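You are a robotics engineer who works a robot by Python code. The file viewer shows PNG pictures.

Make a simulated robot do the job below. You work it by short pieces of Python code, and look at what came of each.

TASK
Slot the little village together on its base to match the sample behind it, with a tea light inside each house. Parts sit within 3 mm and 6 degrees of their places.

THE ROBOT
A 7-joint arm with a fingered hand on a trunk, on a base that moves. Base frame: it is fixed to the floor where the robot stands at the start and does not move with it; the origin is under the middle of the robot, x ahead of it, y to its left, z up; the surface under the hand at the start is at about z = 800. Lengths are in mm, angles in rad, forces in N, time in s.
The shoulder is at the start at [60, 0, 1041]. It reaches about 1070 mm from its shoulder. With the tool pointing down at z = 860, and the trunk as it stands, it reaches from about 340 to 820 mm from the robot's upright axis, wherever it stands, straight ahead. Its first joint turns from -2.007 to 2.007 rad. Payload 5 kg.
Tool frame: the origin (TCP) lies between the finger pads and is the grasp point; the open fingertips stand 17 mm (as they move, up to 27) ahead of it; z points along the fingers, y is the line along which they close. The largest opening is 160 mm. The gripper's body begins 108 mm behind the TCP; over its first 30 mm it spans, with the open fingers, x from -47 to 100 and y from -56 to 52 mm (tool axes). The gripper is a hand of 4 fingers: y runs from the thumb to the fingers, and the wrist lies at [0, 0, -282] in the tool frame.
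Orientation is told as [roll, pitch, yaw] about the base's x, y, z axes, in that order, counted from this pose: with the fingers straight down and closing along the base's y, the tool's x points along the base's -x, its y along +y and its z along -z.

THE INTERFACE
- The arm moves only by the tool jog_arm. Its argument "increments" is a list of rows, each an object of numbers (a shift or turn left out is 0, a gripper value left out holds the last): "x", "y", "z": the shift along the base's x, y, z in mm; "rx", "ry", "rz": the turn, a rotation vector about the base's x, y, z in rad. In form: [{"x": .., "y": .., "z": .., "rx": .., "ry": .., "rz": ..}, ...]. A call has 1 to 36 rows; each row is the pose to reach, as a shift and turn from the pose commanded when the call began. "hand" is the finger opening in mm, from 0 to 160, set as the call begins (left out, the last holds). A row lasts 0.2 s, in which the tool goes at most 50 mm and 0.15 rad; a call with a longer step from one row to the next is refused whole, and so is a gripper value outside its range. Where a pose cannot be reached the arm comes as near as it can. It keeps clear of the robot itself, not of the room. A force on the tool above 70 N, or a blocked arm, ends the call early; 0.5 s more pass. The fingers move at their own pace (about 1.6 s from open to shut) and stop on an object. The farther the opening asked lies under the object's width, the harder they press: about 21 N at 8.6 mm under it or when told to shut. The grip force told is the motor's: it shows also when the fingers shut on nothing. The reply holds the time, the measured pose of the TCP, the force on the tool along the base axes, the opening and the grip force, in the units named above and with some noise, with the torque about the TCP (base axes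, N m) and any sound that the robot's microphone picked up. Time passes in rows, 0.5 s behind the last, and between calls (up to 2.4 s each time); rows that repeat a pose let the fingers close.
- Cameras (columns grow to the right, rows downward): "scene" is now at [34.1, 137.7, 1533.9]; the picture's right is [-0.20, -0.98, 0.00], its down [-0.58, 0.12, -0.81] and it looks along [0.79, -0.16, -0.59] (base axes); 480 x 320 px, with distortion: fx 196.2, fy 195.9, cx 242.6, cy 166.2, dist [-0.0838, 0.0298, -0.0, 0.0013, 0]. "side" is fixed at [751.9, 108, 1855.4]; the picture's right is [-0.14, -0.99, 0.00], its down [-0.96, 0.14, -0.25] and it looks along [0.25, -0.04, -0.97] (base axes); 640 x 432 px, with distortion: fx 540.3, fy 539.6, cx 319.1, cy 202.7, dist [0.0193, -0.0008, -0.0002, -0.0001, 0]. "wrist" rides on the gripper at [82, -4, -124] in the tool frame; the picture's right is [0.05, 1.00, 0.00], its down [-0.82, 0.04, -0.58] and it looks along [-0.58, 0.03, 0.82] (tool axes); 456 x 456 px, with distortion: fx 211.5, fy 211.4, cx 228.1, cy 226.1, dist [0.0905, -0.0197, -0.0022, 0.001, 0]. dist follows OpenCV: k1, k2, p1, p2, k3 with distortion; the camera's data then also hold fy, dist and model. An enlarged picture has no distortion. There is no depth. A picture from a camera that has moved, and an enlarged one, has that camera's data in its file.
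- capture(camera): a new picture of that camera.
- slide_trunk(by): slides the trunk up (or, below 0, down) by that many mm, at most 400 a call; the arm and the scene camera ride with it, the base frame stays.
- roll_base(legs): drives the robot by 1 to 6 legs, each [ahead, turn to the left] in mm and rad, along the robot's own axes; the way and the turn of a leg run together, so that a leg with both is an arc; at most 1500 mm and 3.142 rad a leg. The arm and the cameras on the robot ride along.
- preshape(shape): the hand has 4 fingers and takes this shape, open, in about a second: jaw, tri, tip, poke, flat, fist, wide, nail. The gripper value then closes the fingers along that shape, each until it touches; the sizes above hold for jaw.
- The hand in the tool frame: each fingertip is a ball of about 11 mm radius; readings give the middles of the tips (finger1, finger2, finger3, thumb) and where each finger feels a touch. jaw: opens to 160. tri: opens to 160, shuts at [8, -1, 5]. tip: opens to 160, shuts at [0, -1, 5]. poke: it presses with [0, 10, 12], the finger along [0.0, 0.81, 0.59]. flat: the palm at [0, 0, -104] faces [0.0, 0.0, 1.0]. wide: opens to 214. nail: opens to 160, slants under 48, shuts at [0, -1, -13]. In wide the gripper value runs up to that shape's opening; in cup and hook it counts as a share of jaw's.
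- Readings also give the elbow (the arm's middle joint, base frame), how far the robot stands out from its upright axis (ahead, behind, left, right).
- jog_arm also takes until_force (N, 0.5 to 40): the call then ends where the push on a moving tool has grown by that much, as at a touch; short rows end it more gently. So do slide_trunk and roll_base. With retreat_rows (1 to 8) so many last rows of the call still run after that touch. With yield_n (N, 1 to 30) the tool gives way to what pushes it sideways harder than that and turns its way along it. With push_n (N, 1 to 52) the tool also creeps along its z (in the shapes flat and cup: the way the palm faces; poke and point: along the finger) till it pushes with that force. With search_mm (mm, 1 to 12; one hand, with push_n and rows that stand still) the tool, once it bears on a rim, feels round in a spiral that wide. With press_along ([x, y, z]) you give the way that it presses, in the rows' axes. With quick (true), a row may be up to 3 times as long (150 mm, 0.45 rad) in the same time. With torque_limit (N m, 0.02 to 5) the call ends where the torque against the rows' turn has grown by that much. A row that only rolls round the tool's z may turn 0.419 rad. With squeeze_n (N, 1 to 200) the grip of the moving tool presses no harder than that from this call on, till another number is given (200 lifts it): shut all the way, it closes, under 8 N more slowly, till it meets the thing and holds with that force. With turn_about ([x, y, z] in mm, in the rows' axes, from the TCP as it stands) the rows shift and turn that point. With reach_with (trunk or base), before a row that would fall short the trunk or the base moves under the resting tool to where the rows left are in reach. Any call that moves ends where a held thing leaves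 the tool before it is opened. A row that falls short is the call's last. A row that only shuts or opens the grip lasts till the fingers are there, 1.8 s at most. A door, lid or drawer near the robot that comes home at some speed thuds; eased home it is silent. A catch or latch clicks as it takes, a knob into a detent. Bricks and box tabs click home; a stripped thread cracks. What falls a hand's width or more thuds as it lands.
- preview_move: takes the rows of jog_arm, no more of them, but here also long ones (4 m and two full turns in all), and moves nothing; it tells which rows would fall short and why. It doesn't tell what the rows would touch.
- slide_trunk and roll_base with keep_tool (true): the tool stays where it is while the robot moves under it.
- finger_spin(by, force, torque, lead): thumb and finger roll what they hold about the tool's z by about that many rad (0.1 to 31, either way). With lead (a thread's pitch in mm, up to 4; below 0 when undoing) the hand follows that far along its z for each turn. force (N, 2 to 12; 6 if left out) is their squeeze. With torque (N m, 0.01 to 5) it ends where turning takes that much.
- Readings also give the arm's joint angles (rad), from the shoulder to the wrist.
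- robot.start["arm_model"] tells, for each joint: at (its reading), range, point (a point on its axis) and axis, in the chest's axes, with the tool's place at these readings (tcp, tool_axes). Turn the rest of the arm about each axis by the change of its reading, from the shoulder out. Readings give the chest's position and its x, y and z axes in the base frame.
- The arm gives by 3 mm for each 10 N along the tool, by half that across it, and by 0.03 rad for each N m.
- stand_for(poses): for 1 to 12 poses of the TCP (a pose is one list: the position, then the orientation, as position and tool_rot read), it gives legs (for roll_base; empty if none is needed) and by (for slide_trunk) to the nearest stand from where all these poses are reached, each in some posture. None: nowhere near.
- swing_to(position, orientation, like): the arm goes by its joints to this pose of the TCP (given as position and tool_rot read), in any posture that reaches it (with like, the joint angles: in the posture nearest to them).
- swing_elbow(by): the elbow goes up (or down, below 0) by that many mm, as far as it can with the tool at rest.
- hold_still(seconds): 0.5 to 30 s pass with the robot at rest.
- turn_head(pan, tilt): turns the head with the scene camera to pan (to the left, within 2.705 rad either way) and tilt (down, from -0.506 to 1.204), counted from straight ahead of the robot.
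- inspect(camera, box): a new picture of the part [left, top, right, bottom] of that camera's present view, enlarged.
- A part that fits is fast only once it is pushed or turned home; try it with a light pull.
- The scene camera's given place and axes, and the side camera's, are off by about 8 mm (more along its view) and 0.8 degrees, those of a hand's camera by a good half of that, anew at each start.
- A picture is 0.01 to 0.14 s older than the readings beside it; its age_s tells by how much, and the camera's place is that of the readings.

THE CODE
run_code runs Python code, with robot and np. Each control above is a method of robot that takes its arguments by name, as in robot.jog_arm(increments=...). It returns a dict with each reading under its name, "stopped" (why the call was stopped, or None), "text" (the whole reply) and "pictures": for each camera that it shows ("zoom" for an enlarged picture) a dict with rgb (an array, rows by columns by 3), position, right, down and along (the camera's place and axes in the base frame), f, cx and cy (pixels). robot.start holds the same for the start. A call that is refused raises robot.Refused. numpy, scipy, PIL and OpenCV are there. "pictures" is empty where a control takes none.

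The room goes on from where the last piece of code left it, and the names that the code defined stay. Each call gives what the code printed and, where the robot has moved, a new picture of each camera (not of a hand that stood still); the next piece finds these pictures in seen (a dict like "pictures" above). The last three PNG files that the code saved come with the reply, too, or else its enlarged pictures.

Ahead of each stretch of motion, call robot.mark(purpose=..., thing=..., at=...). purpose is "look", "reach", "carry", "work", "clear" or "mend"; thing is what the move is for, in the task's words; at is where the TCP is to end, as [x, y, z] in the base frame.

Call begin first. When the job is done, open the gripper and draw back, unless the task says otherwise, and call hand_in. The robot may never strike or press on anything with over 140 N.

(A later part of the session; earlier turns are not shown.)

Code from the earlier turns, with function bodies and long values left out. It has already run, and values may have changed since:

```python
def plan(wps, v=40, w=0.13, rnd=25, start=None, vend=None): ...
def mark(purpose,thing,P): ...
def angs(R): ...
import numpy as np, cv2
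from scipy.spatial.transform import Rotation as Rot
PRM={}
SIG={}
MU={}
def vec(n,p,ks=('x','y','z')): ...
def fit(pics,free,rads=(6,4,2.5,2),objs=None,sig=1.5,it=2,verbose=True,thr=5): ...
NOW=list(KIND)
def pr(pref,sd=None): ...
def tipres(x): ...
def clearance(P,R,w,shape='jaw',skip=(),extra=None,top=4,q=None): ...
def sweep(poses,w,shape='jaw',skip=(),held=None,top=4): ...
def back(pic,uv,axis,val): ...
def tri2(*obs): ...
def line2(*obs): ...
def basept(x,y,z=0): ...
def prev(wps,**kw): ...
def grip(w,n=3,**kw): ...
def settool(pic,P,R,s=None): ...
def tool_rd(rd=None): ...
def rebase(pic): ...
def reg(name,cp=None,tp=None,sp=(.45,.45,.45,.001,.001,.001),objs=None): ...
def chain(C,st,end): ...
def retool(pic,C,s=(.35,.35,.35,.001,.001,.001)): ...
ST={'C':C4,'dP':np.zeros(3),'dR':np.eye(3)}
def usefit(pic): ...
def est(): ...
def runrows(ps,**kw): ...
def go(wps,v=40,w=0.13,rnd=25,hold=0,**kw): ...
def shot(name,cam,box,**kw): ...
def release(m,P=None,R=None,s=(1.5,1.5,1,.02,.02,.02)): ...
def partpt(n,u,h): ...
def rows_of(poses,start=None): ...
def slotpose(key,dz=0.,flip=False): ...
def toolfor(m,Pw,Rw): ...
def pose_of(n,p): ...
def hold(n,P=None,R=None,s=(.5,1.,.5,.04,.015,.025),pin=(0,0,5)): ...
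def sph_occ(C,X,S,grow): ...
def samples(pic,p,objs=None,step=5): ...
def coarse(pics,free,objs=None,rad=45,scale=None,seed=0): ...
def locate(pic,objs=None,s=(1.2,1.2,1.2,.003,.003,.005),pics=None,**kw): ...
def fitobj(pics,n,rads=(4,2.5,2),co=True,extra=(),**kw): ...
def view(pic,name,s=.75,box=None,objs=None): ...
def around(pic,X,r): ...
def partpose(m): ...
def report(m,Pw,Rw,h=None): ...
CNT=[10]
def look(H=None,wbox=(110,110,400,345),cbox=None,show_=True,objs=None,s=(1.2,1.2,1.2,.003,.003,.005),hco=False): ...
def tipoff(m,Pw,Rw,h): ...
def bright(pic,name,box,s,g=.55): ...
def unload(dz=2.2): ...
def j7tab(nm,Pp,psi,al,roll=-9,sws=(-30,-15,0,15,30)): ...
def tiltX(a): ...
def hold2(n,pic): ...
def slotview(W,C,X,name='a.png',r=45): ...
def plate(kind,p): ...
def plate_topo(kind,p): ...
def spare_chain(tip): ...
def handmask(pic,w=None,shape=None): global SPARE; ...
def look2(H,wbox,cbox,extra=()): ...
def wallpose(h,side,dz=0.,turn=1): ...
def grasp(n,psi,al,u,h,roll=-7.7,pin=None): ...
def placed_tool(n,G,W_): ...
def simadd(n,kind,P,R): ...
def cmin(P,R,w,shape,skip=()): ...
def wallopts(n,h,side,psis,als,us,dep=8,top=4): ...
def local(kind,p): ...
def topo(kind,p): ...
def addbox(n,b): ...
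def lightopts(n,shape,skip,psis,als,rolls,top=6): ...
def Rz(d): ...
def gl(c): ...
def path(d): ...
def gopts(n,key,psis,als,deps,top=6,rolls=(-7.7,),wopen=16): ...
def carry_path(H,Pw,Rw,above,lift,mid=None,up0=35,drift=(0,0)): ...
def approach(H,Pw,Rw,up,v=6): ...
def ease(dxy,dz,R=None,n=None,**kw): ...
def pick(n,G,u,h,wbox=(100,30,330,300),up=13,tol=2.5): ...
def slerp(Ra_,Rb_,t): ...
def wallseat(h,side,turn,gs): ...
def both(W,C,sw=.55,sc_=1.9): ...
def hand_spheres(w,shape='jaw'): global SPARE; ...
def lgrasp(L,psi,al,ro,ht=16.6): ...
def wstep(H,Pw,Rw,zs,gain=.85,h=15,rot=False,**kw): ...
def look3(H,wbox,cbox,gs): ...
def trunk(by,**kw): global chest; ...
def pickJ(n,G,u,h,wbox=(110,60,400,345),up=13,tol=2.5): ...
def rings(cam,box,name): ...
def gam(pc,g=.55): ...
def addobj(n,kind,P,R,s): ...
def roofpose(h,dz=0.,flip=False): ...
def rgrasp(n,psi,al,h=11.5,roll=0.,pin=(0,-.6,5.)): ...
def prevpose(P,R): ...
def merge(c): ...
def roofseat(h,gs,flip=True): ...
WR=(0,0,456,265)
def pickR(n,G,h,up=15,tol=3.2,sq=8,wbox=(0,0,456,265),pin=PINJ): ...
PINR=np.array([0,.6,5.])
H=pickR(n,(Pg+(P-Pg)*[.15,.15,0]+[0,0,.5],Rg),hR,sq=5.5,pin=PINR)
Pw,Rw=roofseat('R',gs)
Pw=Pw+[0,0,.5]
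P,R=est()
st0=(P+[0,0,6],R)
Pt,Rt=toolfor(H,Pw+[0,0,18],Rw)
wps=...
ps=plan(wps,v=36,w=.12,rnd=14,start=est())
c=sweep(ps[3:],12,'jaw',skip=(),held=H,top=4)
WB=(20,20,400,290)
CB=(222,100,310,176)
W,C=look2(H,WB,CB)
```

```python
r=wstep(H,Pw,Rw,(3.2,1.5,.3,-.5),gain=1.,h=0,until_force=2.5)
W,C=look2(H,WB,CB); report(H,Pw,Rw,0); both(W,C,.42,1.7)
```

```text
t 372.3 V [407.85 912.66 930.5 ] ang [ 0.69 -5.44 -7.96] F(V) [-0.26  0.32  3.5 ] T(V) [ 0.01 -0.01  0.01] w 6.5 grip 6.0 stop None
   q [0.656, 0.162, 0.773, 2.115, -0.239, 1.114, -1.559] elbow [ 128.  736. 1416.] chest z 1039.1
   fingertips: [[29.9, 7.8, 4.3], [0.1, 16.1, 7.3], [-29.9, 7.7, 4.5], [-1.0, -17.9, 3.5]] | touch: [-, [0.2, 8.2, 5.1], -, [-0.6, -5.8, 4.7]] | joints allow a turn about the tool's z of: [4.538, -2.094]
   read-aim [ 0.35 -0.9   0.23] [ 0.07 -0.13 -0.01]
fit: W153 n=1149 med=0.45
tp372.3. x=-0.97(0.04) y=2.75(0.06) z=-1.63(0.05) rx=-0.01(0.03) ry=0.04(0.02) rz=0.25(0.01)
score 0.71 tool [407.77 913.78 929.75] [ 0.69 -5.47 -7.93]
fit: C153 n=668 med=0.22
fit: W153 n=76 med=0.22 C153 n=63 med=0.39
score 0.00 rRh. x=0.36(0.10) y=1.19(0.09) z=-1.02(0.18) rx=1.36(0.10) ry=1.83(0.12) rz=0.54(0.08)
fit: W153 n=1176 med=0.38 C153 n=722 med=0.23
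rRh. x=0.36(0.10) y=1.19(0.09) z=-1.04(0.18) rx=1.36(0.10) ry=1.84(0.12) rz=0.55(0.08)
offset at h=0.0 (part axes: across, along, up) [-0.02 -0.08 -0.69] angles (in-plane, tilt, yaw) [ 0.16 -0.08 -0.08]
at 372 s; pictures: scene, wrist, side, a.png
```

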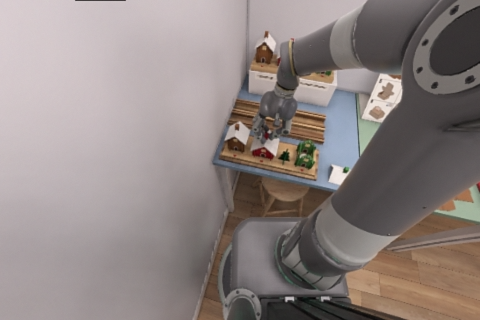

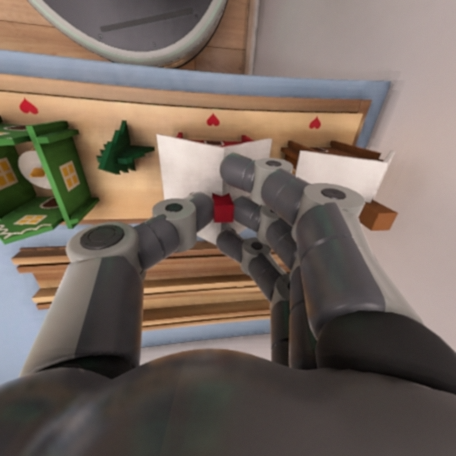

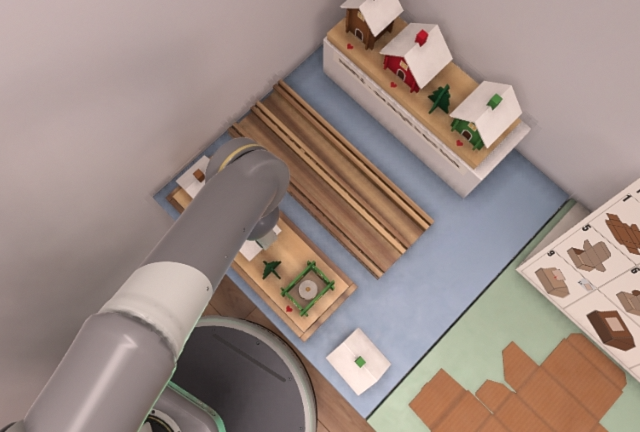

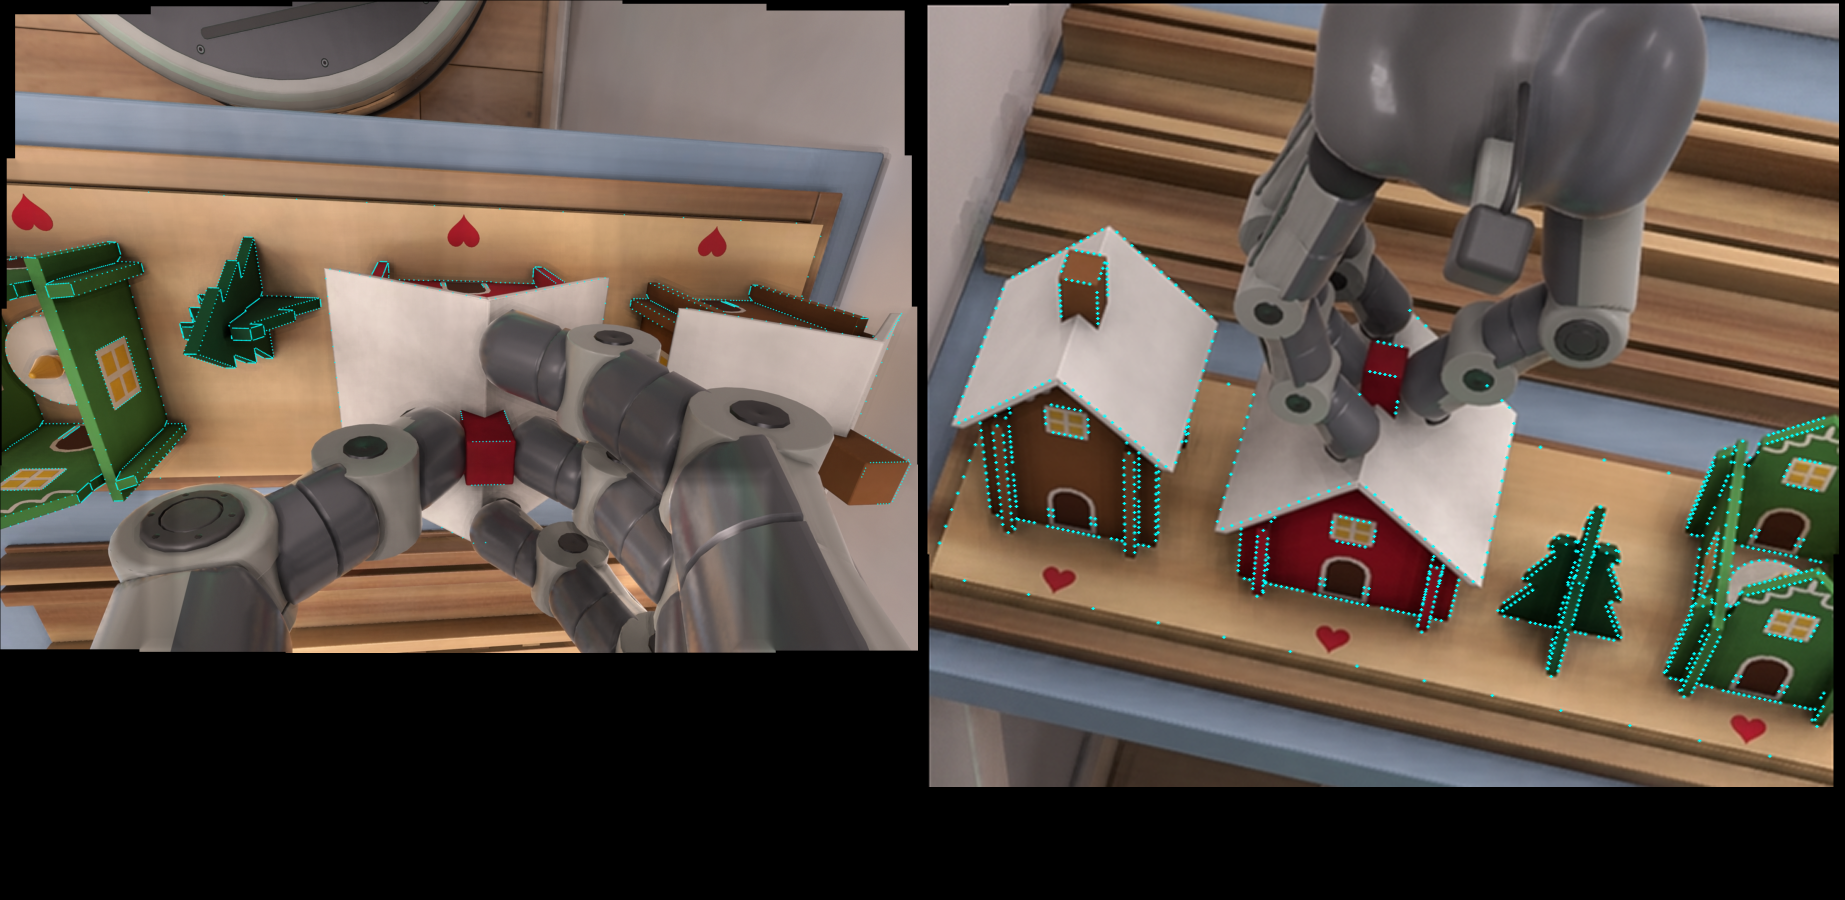

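```python
release(H,s=(1,1,1,.02,.02,.02)); unload(.6); P,R=est()
mark('clear','red roof',P+[0,-1,30])
r=runrows([(P+[0,y_,z],R) for y_,z in((0,0),(0,.8),(0,3),(-.2,9),(-.6,20),(-1,30))],hand=30)
pcs=look(None,wbox=WB,cbox=CB,objs=[m for m in NOW if m!='rRp']); W,C=pcs
sd=fit(pcs,['rRp.',W['tp']+'.'],rads=(4,3,2,1.5)); usefit(W); pr(['rRp.'],sd); print(vec('rRp',PRM)-Pw); both(W,C,.42,1.7)
n='rG'; hR=12.
G=rgrasp(n,-90,0,hR,-7,pin=PINR); Pg,Rg=G
P,R=est()
wps=[(P+[0,-25,14],slerp(R,Rg,.05)),(np.array([395,740,970.]),slerp(R,Rg,.55)),(np.array([384,625,935.]),slerp(R,Rg,.95)),(Pg+[0,0,48],Rg),(Pg+[0,0,32],Rg)]
ps=plan(wps,v=42,w=.14,rnd=15,start=(P,R)); print(len(ps)); print(sweep(ps,30,'jaw',top=5)); print(clearance(Pg,Rg,30,'jaw',skip=(n,),top=3))
prev(wps+[(Pg,Rg)],w=.14,v=42)
for fl in(True,False):
    T=placed_tool(n,G,roofpose('G',0,fl)); print(T[0],angs(T[1]),clearance(*T,30,'jaw',skip=(n,),top=3)); j7tab('place',T[0],0 if fl else -180,0,-7)
```

```text
t 374.8 V [409.5  910.69 960.6 ] ang [ 0.63 -5.33 -8.14] F(V) [-0.02  0.14  1.  ] T(V) [ 0.01  0.04 -0.02] w 29.5 grip 0.0 stop None
   q [0.674, 0.105, 0.773, 2.077, -0.23, 1.213, -1.623] elbow [ 110.  745. 1420.] chest z 1039.0
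   fingertips: [[29.9, 24.6, 6.0], [0.5, 25.6, 6.3], [-30.6, 24.6, 5.5], [-0.1, -26.8, 3.9]] | joints allow a turn about the tool's z of: [4.538, -1.396]
   read-aim [ 1.55 -1.87  1.54] [ 0.18 -0.18 -0.09]
fit: W154 n=1251 med=0.40
tp374.8. x=-0.50(0.05) y=2.41(0.07) z=-1.23(0.05) rx=0.00(0.02) ry=-0.05(0.03) rz=0.23(0.01)
score 0.74 tool [408.25 912.44 960.15] [ 0.67 -5.38 -7.94]
fit: C154 n=760 med=0.23
fit: W154 n=1353 med=0.37 C154 n=753 med=0.23
rRp. x=406.93(0.07) y=915.88(0.06) z=912.86(0.18) rx=0.17(0.08) ry=-0.14(0.10) rz=-179.99(0.08)
[ 0.03  0.1  -0.75]
15
[(18.4, 'rG', 'th.2', 14), (24.4, 'rRp', 'f+0.2', 0), (44.6, 'gR1p', 'f-30.2', 0), (47.5, 'gG1p', 'th.2', 5), (50.3, 'gR2p', 'f+30.2', 0)]
[(38.2, 'table', 'th.2'), (68.5, 'base', 'f+30.2'), (84.8, 'gG2p', 'f+30.j2')]
every row is in reach
[407.37 753.84 925.41] [ 0.17  0.03 -7.04] [(20.3, 'gG1p', 'f+30.2'), (20.4, 'gG2p', 'f-30.2'), (35.3, 'wG2p', 'th.2')]
place 0 0 -30: j7 -1.47 j6 1.13 elY 575 | -15: j7 -1.72 j6 1.05 elY 656 | 0: j7 -2.02 j6 1.05 elY 743 | 15: j7 -2.33 j6 1.13 elY 829 | 30: j7 -2.61 j6 1.29 elY 908
[407.38 756.27 925.41] [-179.83    0.03   -7.03] [(19.7, 'gG1p', 'f-30.2'), (19.7, 'gG2p', 'f+30.2'), (35.3, 'wG1p', 'th.2')]
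place -180 0 -30: j7 1.94 j6 1.29 elY 588 | -15: j7 1.76 j6 1.14 elY 666 | 0: j7 1.50 j6 1.06 elY 751 | 15: j7 1.21 j6 1.06 elY 838 | 30: j7 0.90 j6 1.14 elY 919
at 375 s; pictures: scene, wrist, side, a.png
```

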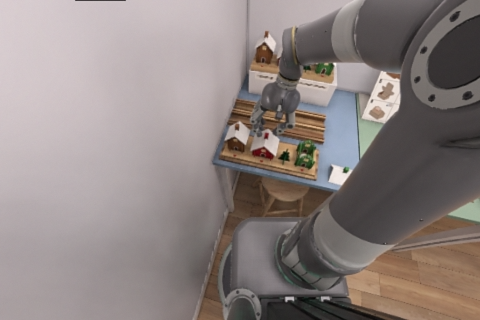

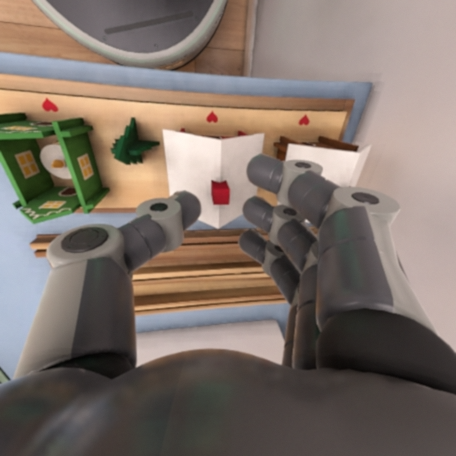

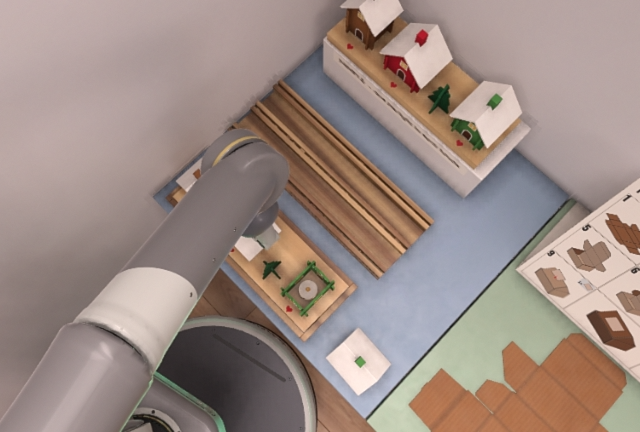

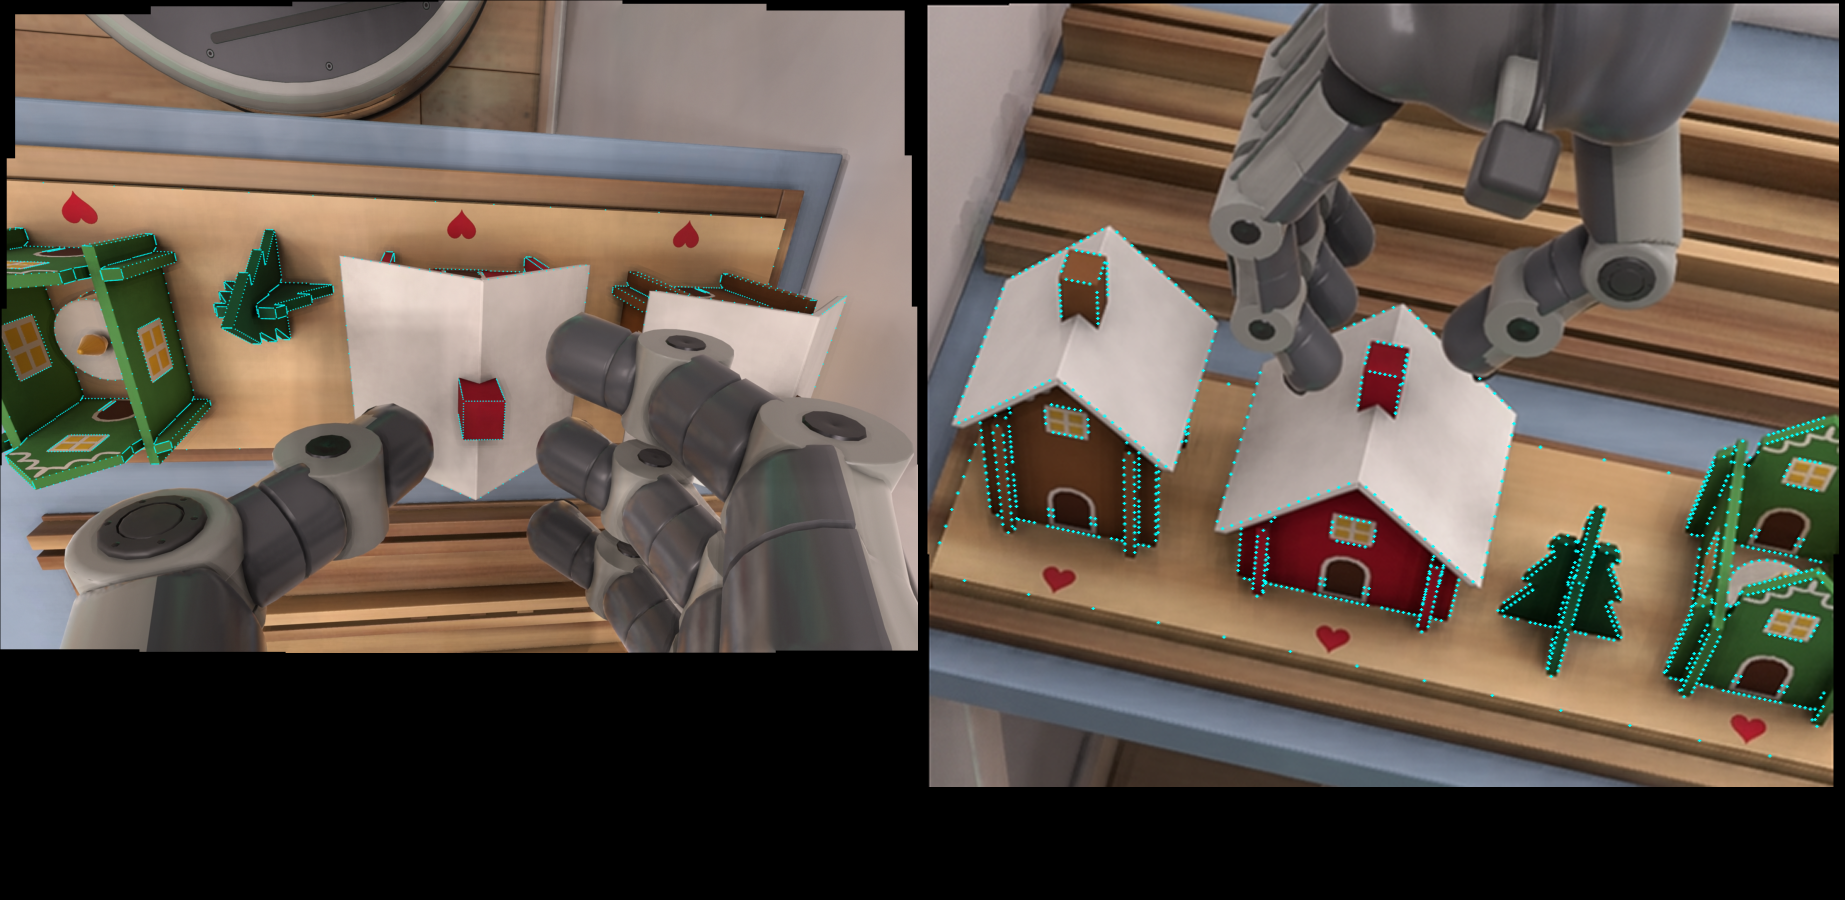

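```python
mark('reach','green roof',Pg)
r=go(wps,v=42,w=.14,rnd=15)
pcs=look(None,wbox=WR,s=(2.5,2.5,2.5,.003,.003,.005)); W=pcs[0]
view(W,'a.png',.5); print(est()[0]-Pg, angs(est()[1]), angs(Rg))
```

```text
t 378.4 V [380.7  595.86 887.8 ] ang [-93.22  -0.17  -6.82] F(V) [ 0.49  1.5  -0.8 ] T(V) [ 0.    0.   -0.01] w 29.6 grip 0.1 stop None
   q [1.065, 0.021, 0.38, 2.361, -0.133, 0.757, -0.628] elbow [  76.  724. 1427.] chest z 1039.0
   fingertips: [[29.9, 24.6, 6.0], [0.5, 25.6, 6.3], [-30.6, 24.6, 5.5], [-0.1, -26.8, 3.9]] | joints allow a turn about the tool's z of: [3.491, -2.269]
   read-aim [-0.72 -0.54 -1.73] [ 0.14  0.15 -0.15]
fit: W155 n=154 med=0.22
tp378.4. x=-2.58(0.07) y=1.43(0.11) z=-2.63(0.11) rx=0.11(0.08) ry=0.11(0.07) rz=0.54(0.04)
score 0.82 tool [380.01 595.2  888.26] [-92.82  -0.15  -6.89]
[-2.08 -0.96 30.61] [-92.82  -0.15  -6.89] [-93.13   0.    -7.  ]
at 378 s; pictures: scene, wrist, side, a.png
```

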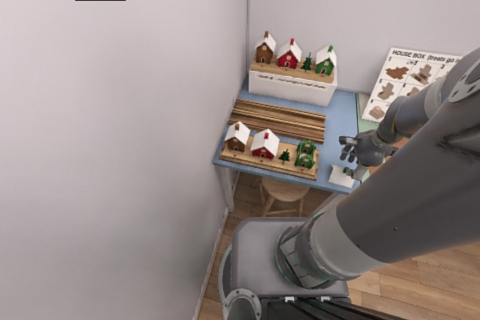

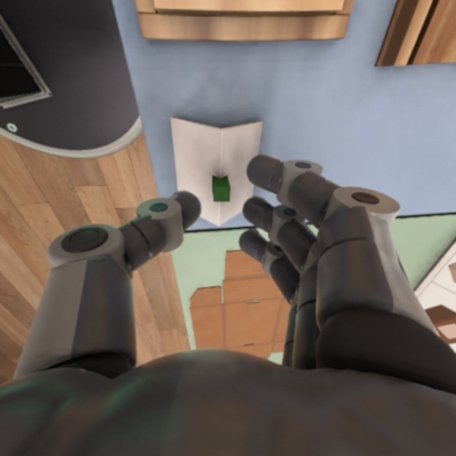

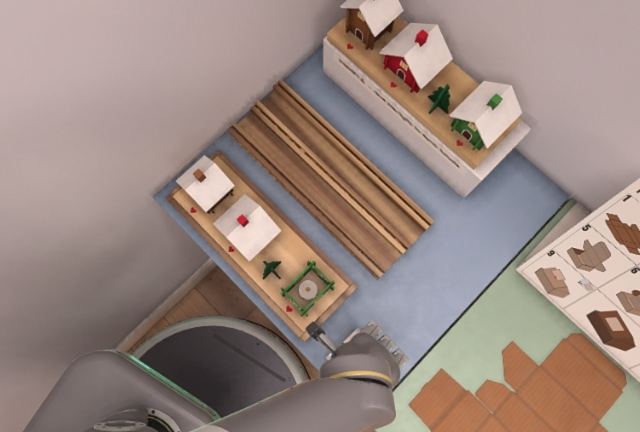

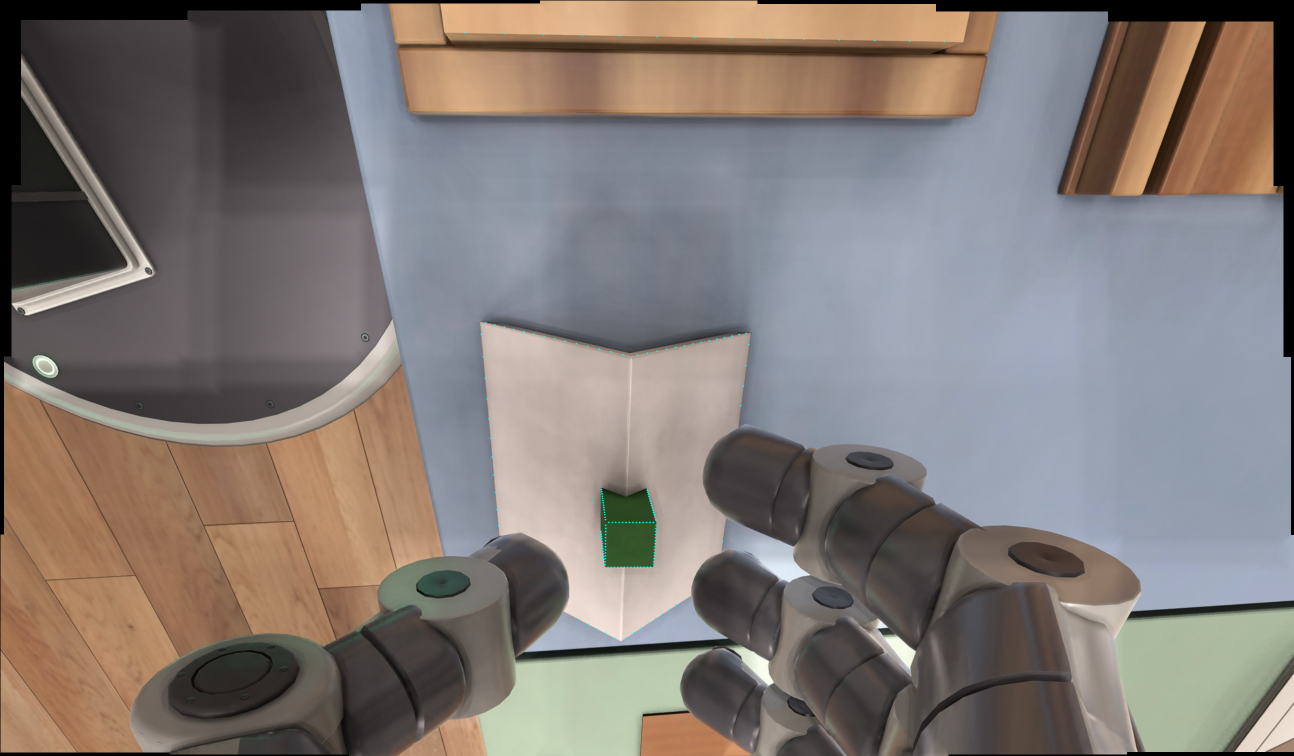

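```python
P,R=est(); Rg=R; Pg=vec(n,PRM)+[0,0,hR]-Rg@PINR
H=pickR(n,(Pg+(P-Pg)*[.35,.3,0]+[0,0,.5],Rg),hR,sq=8,pin=PINR)
```

```text
t 379.8 V [382.93 596.19 859.5 ] ang [-93.22  -0.17  -6.82] F(V) [ 0.3  0.4 -0.1] T(V) [-0.02  0.    0.02] w 29.6 grip 0.2 stop None
   q [1.049, 0.091, 0.375, 2.382, -0.147, 0.654, -0.562] elbow [  97.  702. 1420.] chest z 1039.0
   fingertips: [[29.9, 24.6, 6.0], [0.5, 25.6, 6.3], [-30.6, 24.6, 5.5], [-0.1, -26.8, 3.9]] | joints allow a turn about the tool's z of: [3.665, -2.967]
   read-aim [ 2.09 -0.07  1.23] [-0.05  0.05 -0.41]
fit: W156 n=138 med=0.30
tp379.8. x=-1.54(0.04) y=0.40(0.06) z=-1.94(0.10) rx=0.21(0.07) ry=0.19(0.06) rz=0.28(0.06)
score 0.79 tool [382.4  594.83 858.83] [-93.08  -0.24  -6.81]
pinch error [ 0.3  -1.3   1.18]
t 381.0 V [384.19 596.88 859.9 ] ang [-93.22  -0.17  -6.82] F(V) [ 0.24 -0.68 -0.3 ] T(V) [-0.05 -0.01  0.01] w 7.3 grip 1.9 stop None
   q [1.047, 0.091, 0.375, 2.386, -0.147, 0.649, -0.559] elbow [  97.  702. 1420.] chest z 1039.0
   mean force: [-0.06, 0.26, 0.29] | fingertips: [[30.0, 10.2, 6.1], [0.0, 16.4, 7.0], [-30.4, 10.4, 7.6], [0.1, -19.9, 4.0]] | touch: [-, [-0.2, 6.1, 5.8], -, [0.4, -8.2, 7.2]] | joints allow a turn about the tool's z of: [3.665, -2.967]
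   read-aim [1.61 0.72 1.01] [-0.16 -0.02 -0.11]
fit: W157 n=71 med=0.09
score 0.84 rGh. x=-0.07(0.08) y=-0.69(0.08) z=-0.29(0.15) rx=-0.04(0.11) ry=0.00(0.12) rz=-0.09(0.08)
[ 0.8   0.02 -0.14] [-0.72 -0.03  0.21]
at 381 s; pictures: scene, wrist, side, a.png
```

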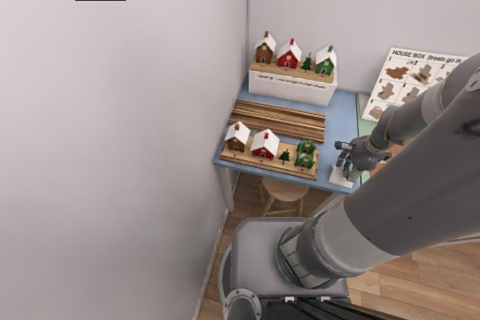

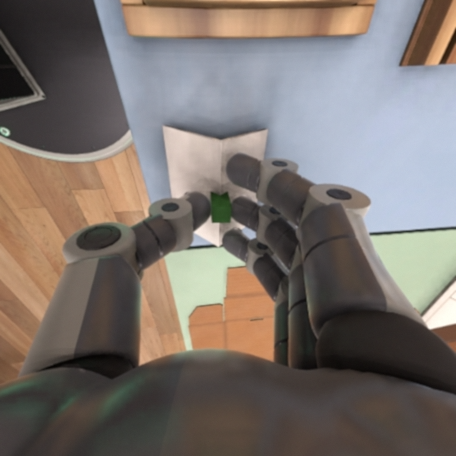

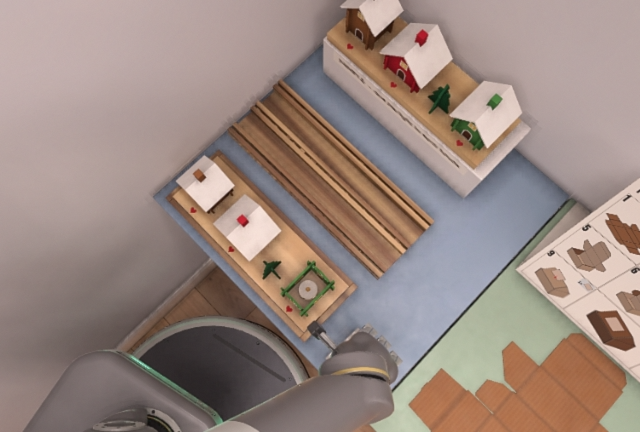

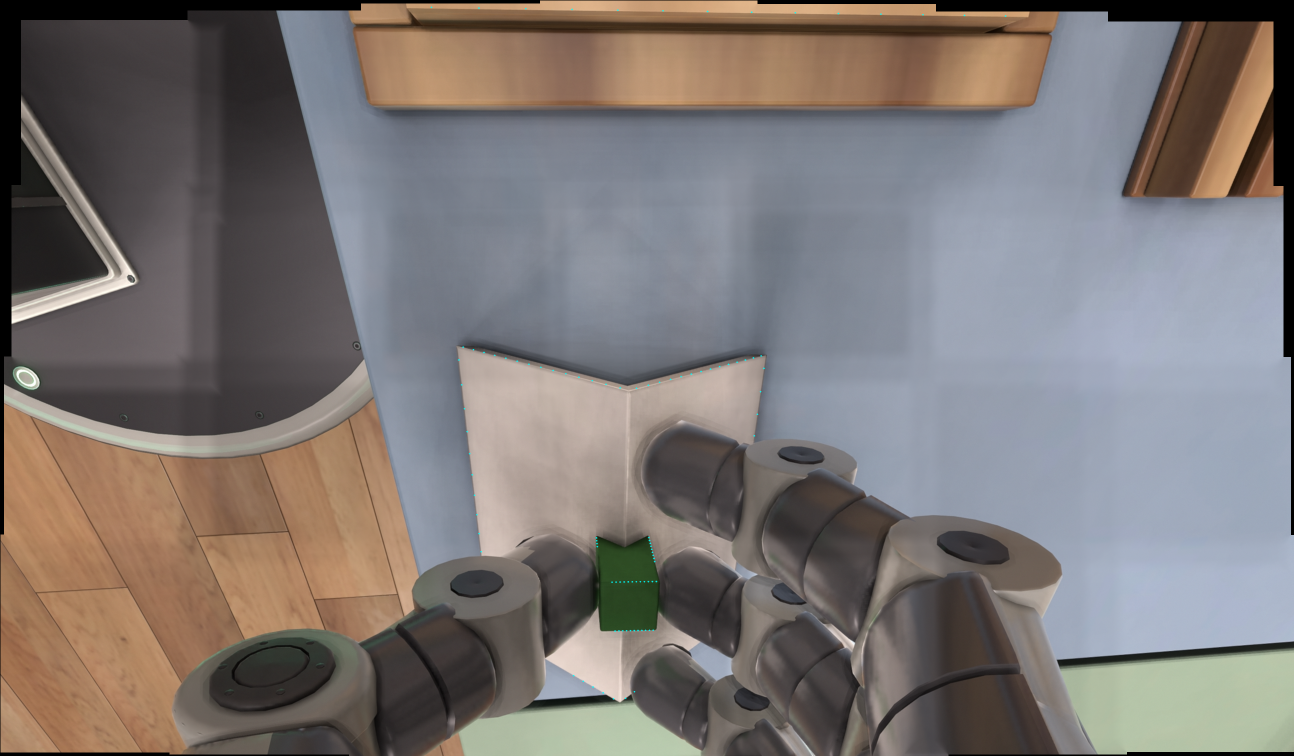

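```python
gs=('gG1p','gG2p'); Pw,Rw=roofseat('G',gs); print(Pw)
P,R=est()
mark('carry','green roof',toolfor(H,Pw,Rw)[0])
r=runrows([(P,R),(P,R),(P+[0,0,2],R),(P+[0,0,6],R)])
CNT[0]+=1; W=shot('W%d'%CNT[0],'wrist',[120,100,330,265])
for k_,v in zip(('x','y','z','rx','ry','rz'),np.r_[ST['dP'],Rot.from_matrix(ST['dR']).as_euler('xyz')]): PRM[W['tp']+'.'+k_]=MU[W['tp']+'.'+k_]=float(v)
fitobj([W],H); view(W,'a.png',.7)
Pt,Rt=toolfor(H,Pw+[0,0,18],Rw); print(Pt,angs(Rt))
wps=[(P+[0,0,55],slerp(R,Rt,.1)),(np.r_[392,625,985],slerp(R,Rt,.55)),(np.r_[Pt[0]-3,Pt[1]-55,996],slerp(R,Rt,.95)),(Pt+[0,-6,42],Rt),(Pt+[0,-1,20],Rt),(Pt+[0,-1,0],Rt)]
ps=plan(wps,v=34,w=.12,rnd=14,start=est()); print(len(ps),sweep(ps[2:],12,'jaw',skip=(),held=H,top=6),sweep(ps[:-3],12,'jaw',skip=('table',),held=H,top=4))
prev(wps+[(Pt-[0,0,20],Rt)])
```

```text
gable peaks vs place [ 0.27 -0.47 -4.68]
[407.38 755.06 908.87]
t 382.1 V [381.53 597.49 863.9 ] ang [-93.16  -0.06  -6.82] F(V) [ 1.08 -0.05  0.8 ] T(V) [ 0.01 -0.03  0.01] w 8.0 grip 7.9 stop None
   q [1.049, 0.075, 0.375, 2.384, -0.14, 0.668, -0.574] elbow [  91.  706. 1423.] chest z 1039.0
   fingertips: [[29.9, 7.2, 4.8], [0.0, 16.4, 7.0], [-30.5, 6.7, 4.4], [-0.4, -17.3, 2.8]] | touch: [-, [-0.1, 8.1, 5.2], -, [-0.1, -5.9, 4.6]] | joints allow a turn about the tool's z of: [3.491, -2.443]
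   read-aim [-0.1   1.28 -0.07] [-0.2  -0.06 -0.11]
fit: W158 n=72 med=0.12
score 0.81 rGh. x=-0.09(0.09) y=0.91(0.09) z=-1.22(0.17) rx=2.57(0.13) ry=0.08(0.14) rz=-0.04(0.08)
[407.55 753.01 942.73] [ 0.17 -0.15 -9.41]
18 [(15.3, 'gG2p', 'extra', 15), (15.7, 'gG1p', 'extra', 15), (17.6, 'wG1p', 'extra', 15), (18.5, 'wG2p', 'extra', 15), (25.5, 'tAp', 'extra', 15), (32.6, 'tBp', 'extra', 15)] [(28.9, 'gG2p', 'extra', 14), (30.3, 'gG1p', 'extra', 14), (50.5, 'base', 'extra', 0), (59.3, 'wG2p', 'extra', 5)]
every row is in reach
at 382 s; pictures: scene, wrist, side, a.png
```

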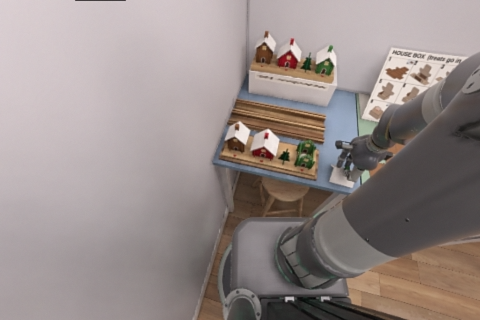

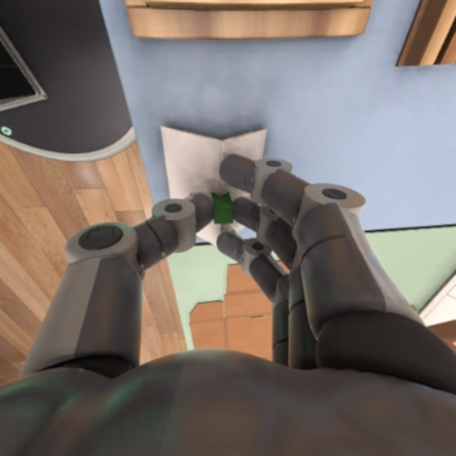

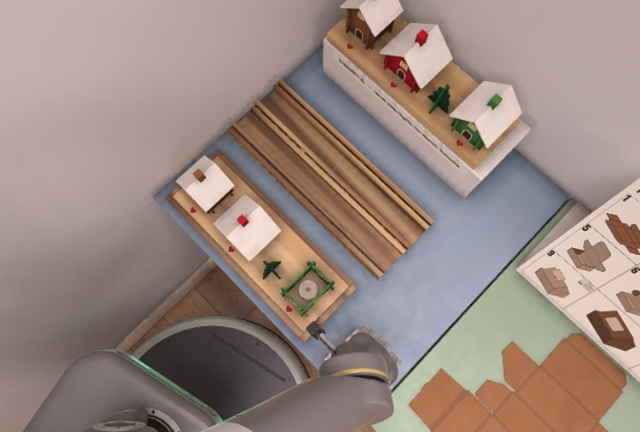

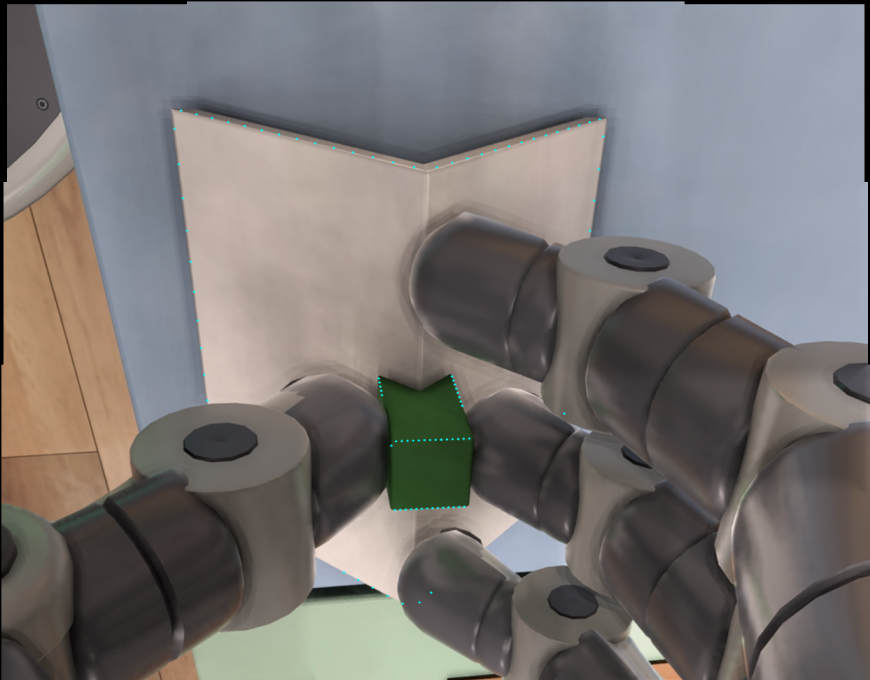

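```python
r=runrows(ps)
for k_ in ('x','y','z','rx','ry','rz'): SIG[H+'.'+k_]=dict(x=1,y=1.5,z=1.5,rx=.06,ry=.04,rz=.03)[k_]
WB=(20,20,400,290); CB=(255,108,345,184)
W,C=look2(H,WB,CB); report(H,Pw,Rw,0); both(W,C,.42,1.7)
```

```text
t 386.2 V [408.79 753.03 944.5 ] ang [ 0.17 -0.11 -9.63] F(V) [ 0.2  0.1 -1. ] T(V) [-0.02  0.03 -0.04] w 7.5 grip 8.1 stop None
   q [0.901, -0.005, 0.55, 2.22, -0.096, 1.119, -2.105] elbow [  74.  744. 1425.] chest z 1038.6
   fingertips: [[30.7, 6.9, 4.9], [0.4, 15.5, 5.9], [-30.5, 6.7, 4.4], [0.4, -17.2, 4.0]] | touch: [-, [0.0, 6.5, 4.6], -, [0.2, -6.8, 5.1]] | joints allow a turn about the tool's z of: [5.061, -0.873]
   read-aim [1.28 1.09 1.11] [ 0.2  -0.06 -0.06]
fit: W159 n=575 med=0.37
tp386.2. x=-1.01(0.07) y=2.30(0.08) z=-1.84(0.12) rx=-0.03(0.04) ry=0.19(0.04) rz=0.35(0.02)
score 0.69 tool [408.09 753.91 942.83] [ 0.23 -0.15 -9.58]
fit: C159 n=421 med=0.21
fit: W159 n=82 med=0.15 C159 n=59 med=0.34
score 0.00 rGh. x=-0.14(0.09) y=0.47(0.08) z=-1.04(0.16) rx=0.54(0.12) ry=0.07(0.12) rz=-0.05(0.08)
fit: W159 n=639 med=0.33 C159 n=469 med=0.23
rGh. x=-0.15(0.09) y=0.48(0.08) z=-1.03(0.16) rx=0.55(0.12) ry=0.09(0.12) rz=-0.05(0.08)
offset at h=0.0 (part axes: across, along, up) [-0.59 -0.99 17.86] angles (in-plane, tilt, yaw) [-2.19 -0.01  0.07]
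at 386 s; pictures: scene, wrist, side, a.png
```

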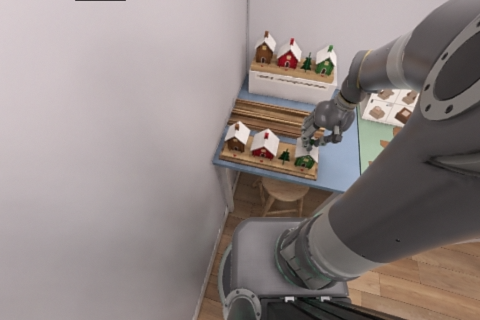

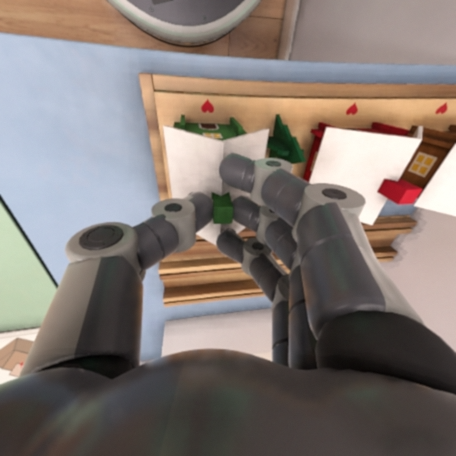

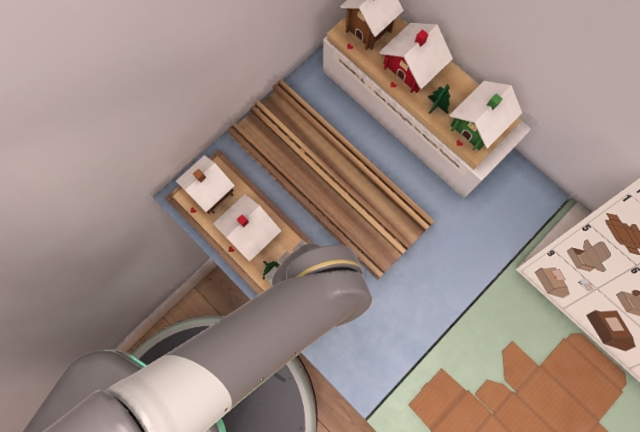

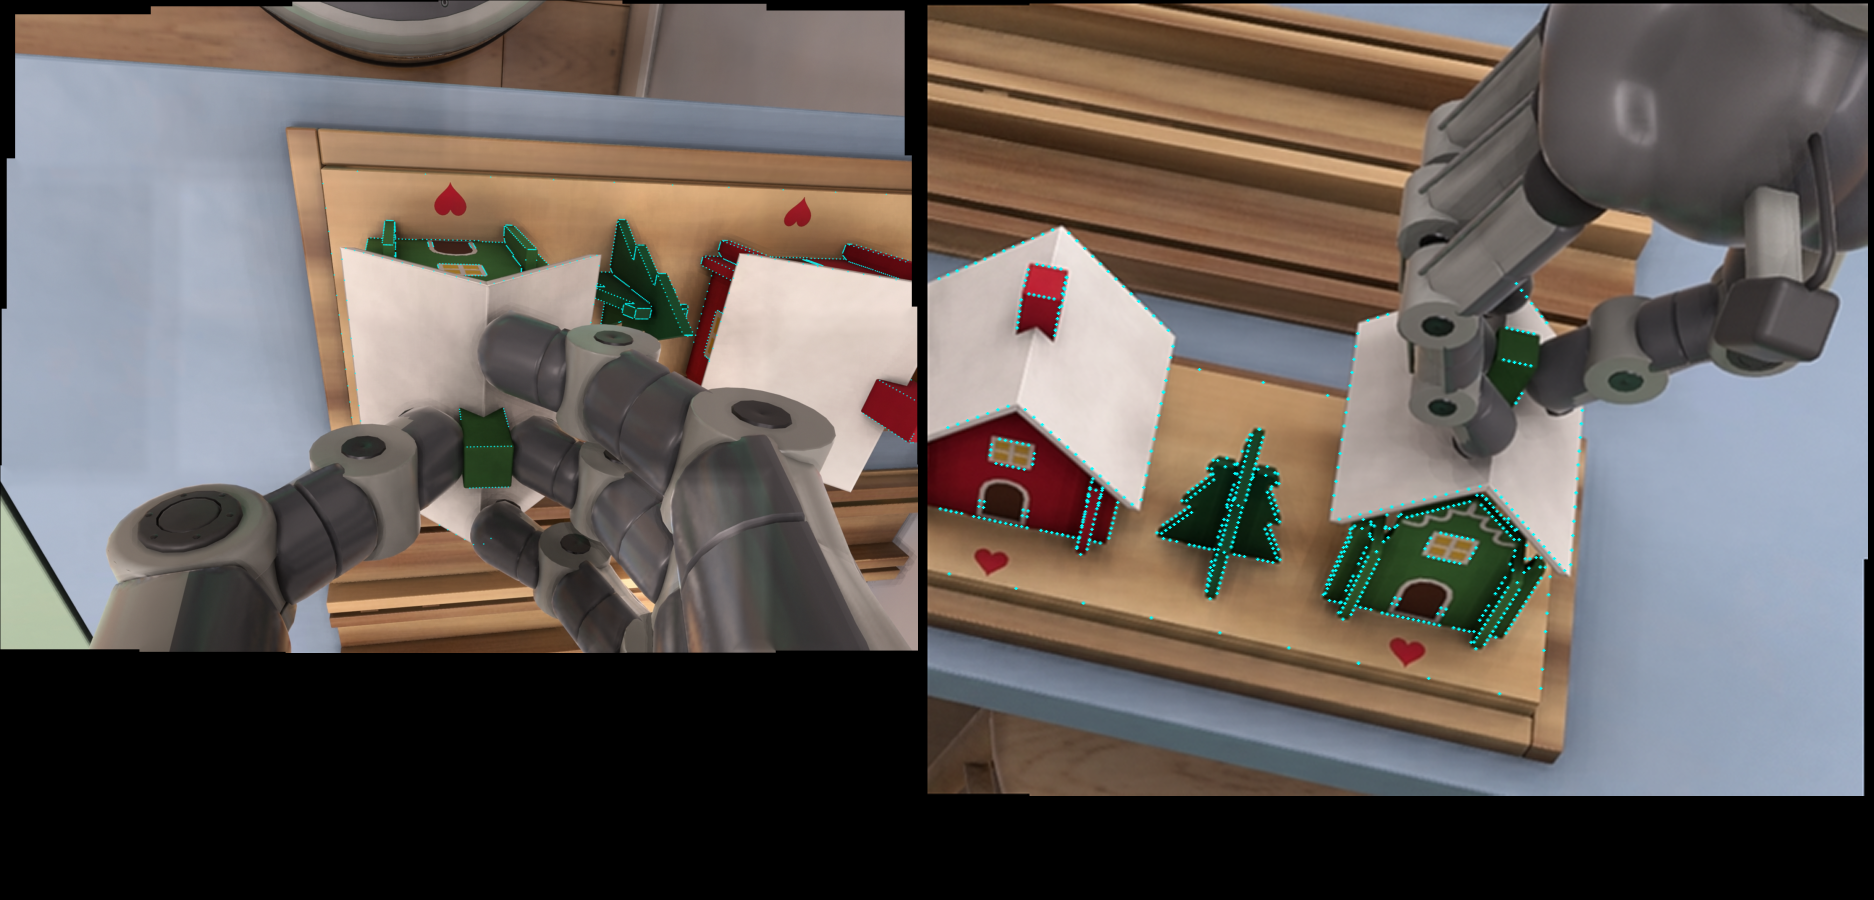

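```python
Pw=Pw+[0,-.25,0]
r=wstep(H,Pw,Rw,(12,7.5,4.5,4),gain=.8,h=0,rot=True)
W,C=look2(H,WB,CB); report(H,Pw,Rw,0); both(W,C,.42,1.7)
```

```text
t 387.5 V [408.1  751.42 930.2 ] ang [ 0.06  0.29 -7.51] F(V) [ 0.51 -1.    0.1 ] T(V) [-0.04  0.   -0.02] w 7.5 grip 8.1 stop None
   q [0.883, 0.012, 0.562, 2.241, -0.127, 1.059, -2.033] elbow [  80.  740. 1426.] chest z 1038.6
   fingertips: [[30.7, 6.9, 4.9], [0.4, 15.5, 5.9], [-30.5, 6.7, 4.4], [0.4, -17.2, 4.0]] | touch: [-, [-0.2, 6.7, 4.8], -, [0.6, -6.9, 4.4]] | joints allow a turn about the tool's z of: [4.887, -0.873]
   read-aim [ 0.57 -1.33  0.73] [ 0.11 -0.32 -0.08]
fit: W160 n=521 med=0.34
tp387.5. x=-0.72(0.08) y=1.56(0.07) z=-1.05(0.12) rx=-0.03(0.04) ry=-0.02(0.05) rz=0.34(0.02)
score 0.73 tool [407.9  752.67 929.83] [ 0.16  0.08 -7.39]
fit: C160 n=369 med=0.20
fit: W160 n=82 med=0.14 C160 n=58 med=0.40
score 0.00 rGh. x=-0.18(0.09) y=0.50(0.08) z=-0.98(0.16) rx=0.67(0.13) ry=0.15(0.12) rz=0.01(0.08)
fit: W160 n=593 med=0.31 C160 n=418 med=0.20
rGh. x=-0.18(0.09) y=0.50(0.08) z=-0.98(0.16) rx=0.69(0.13) ry=0.16(0.12) rz=0.01(0.08)
offset at h=0.0 (part axes: across, along, up) [-0.48  0.62  4.73] angles (in-plane, tilt, yaw) [ 0.14  0.14 -0.05]
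at 388 s; pictures: scene, wrist, side, a.png
```

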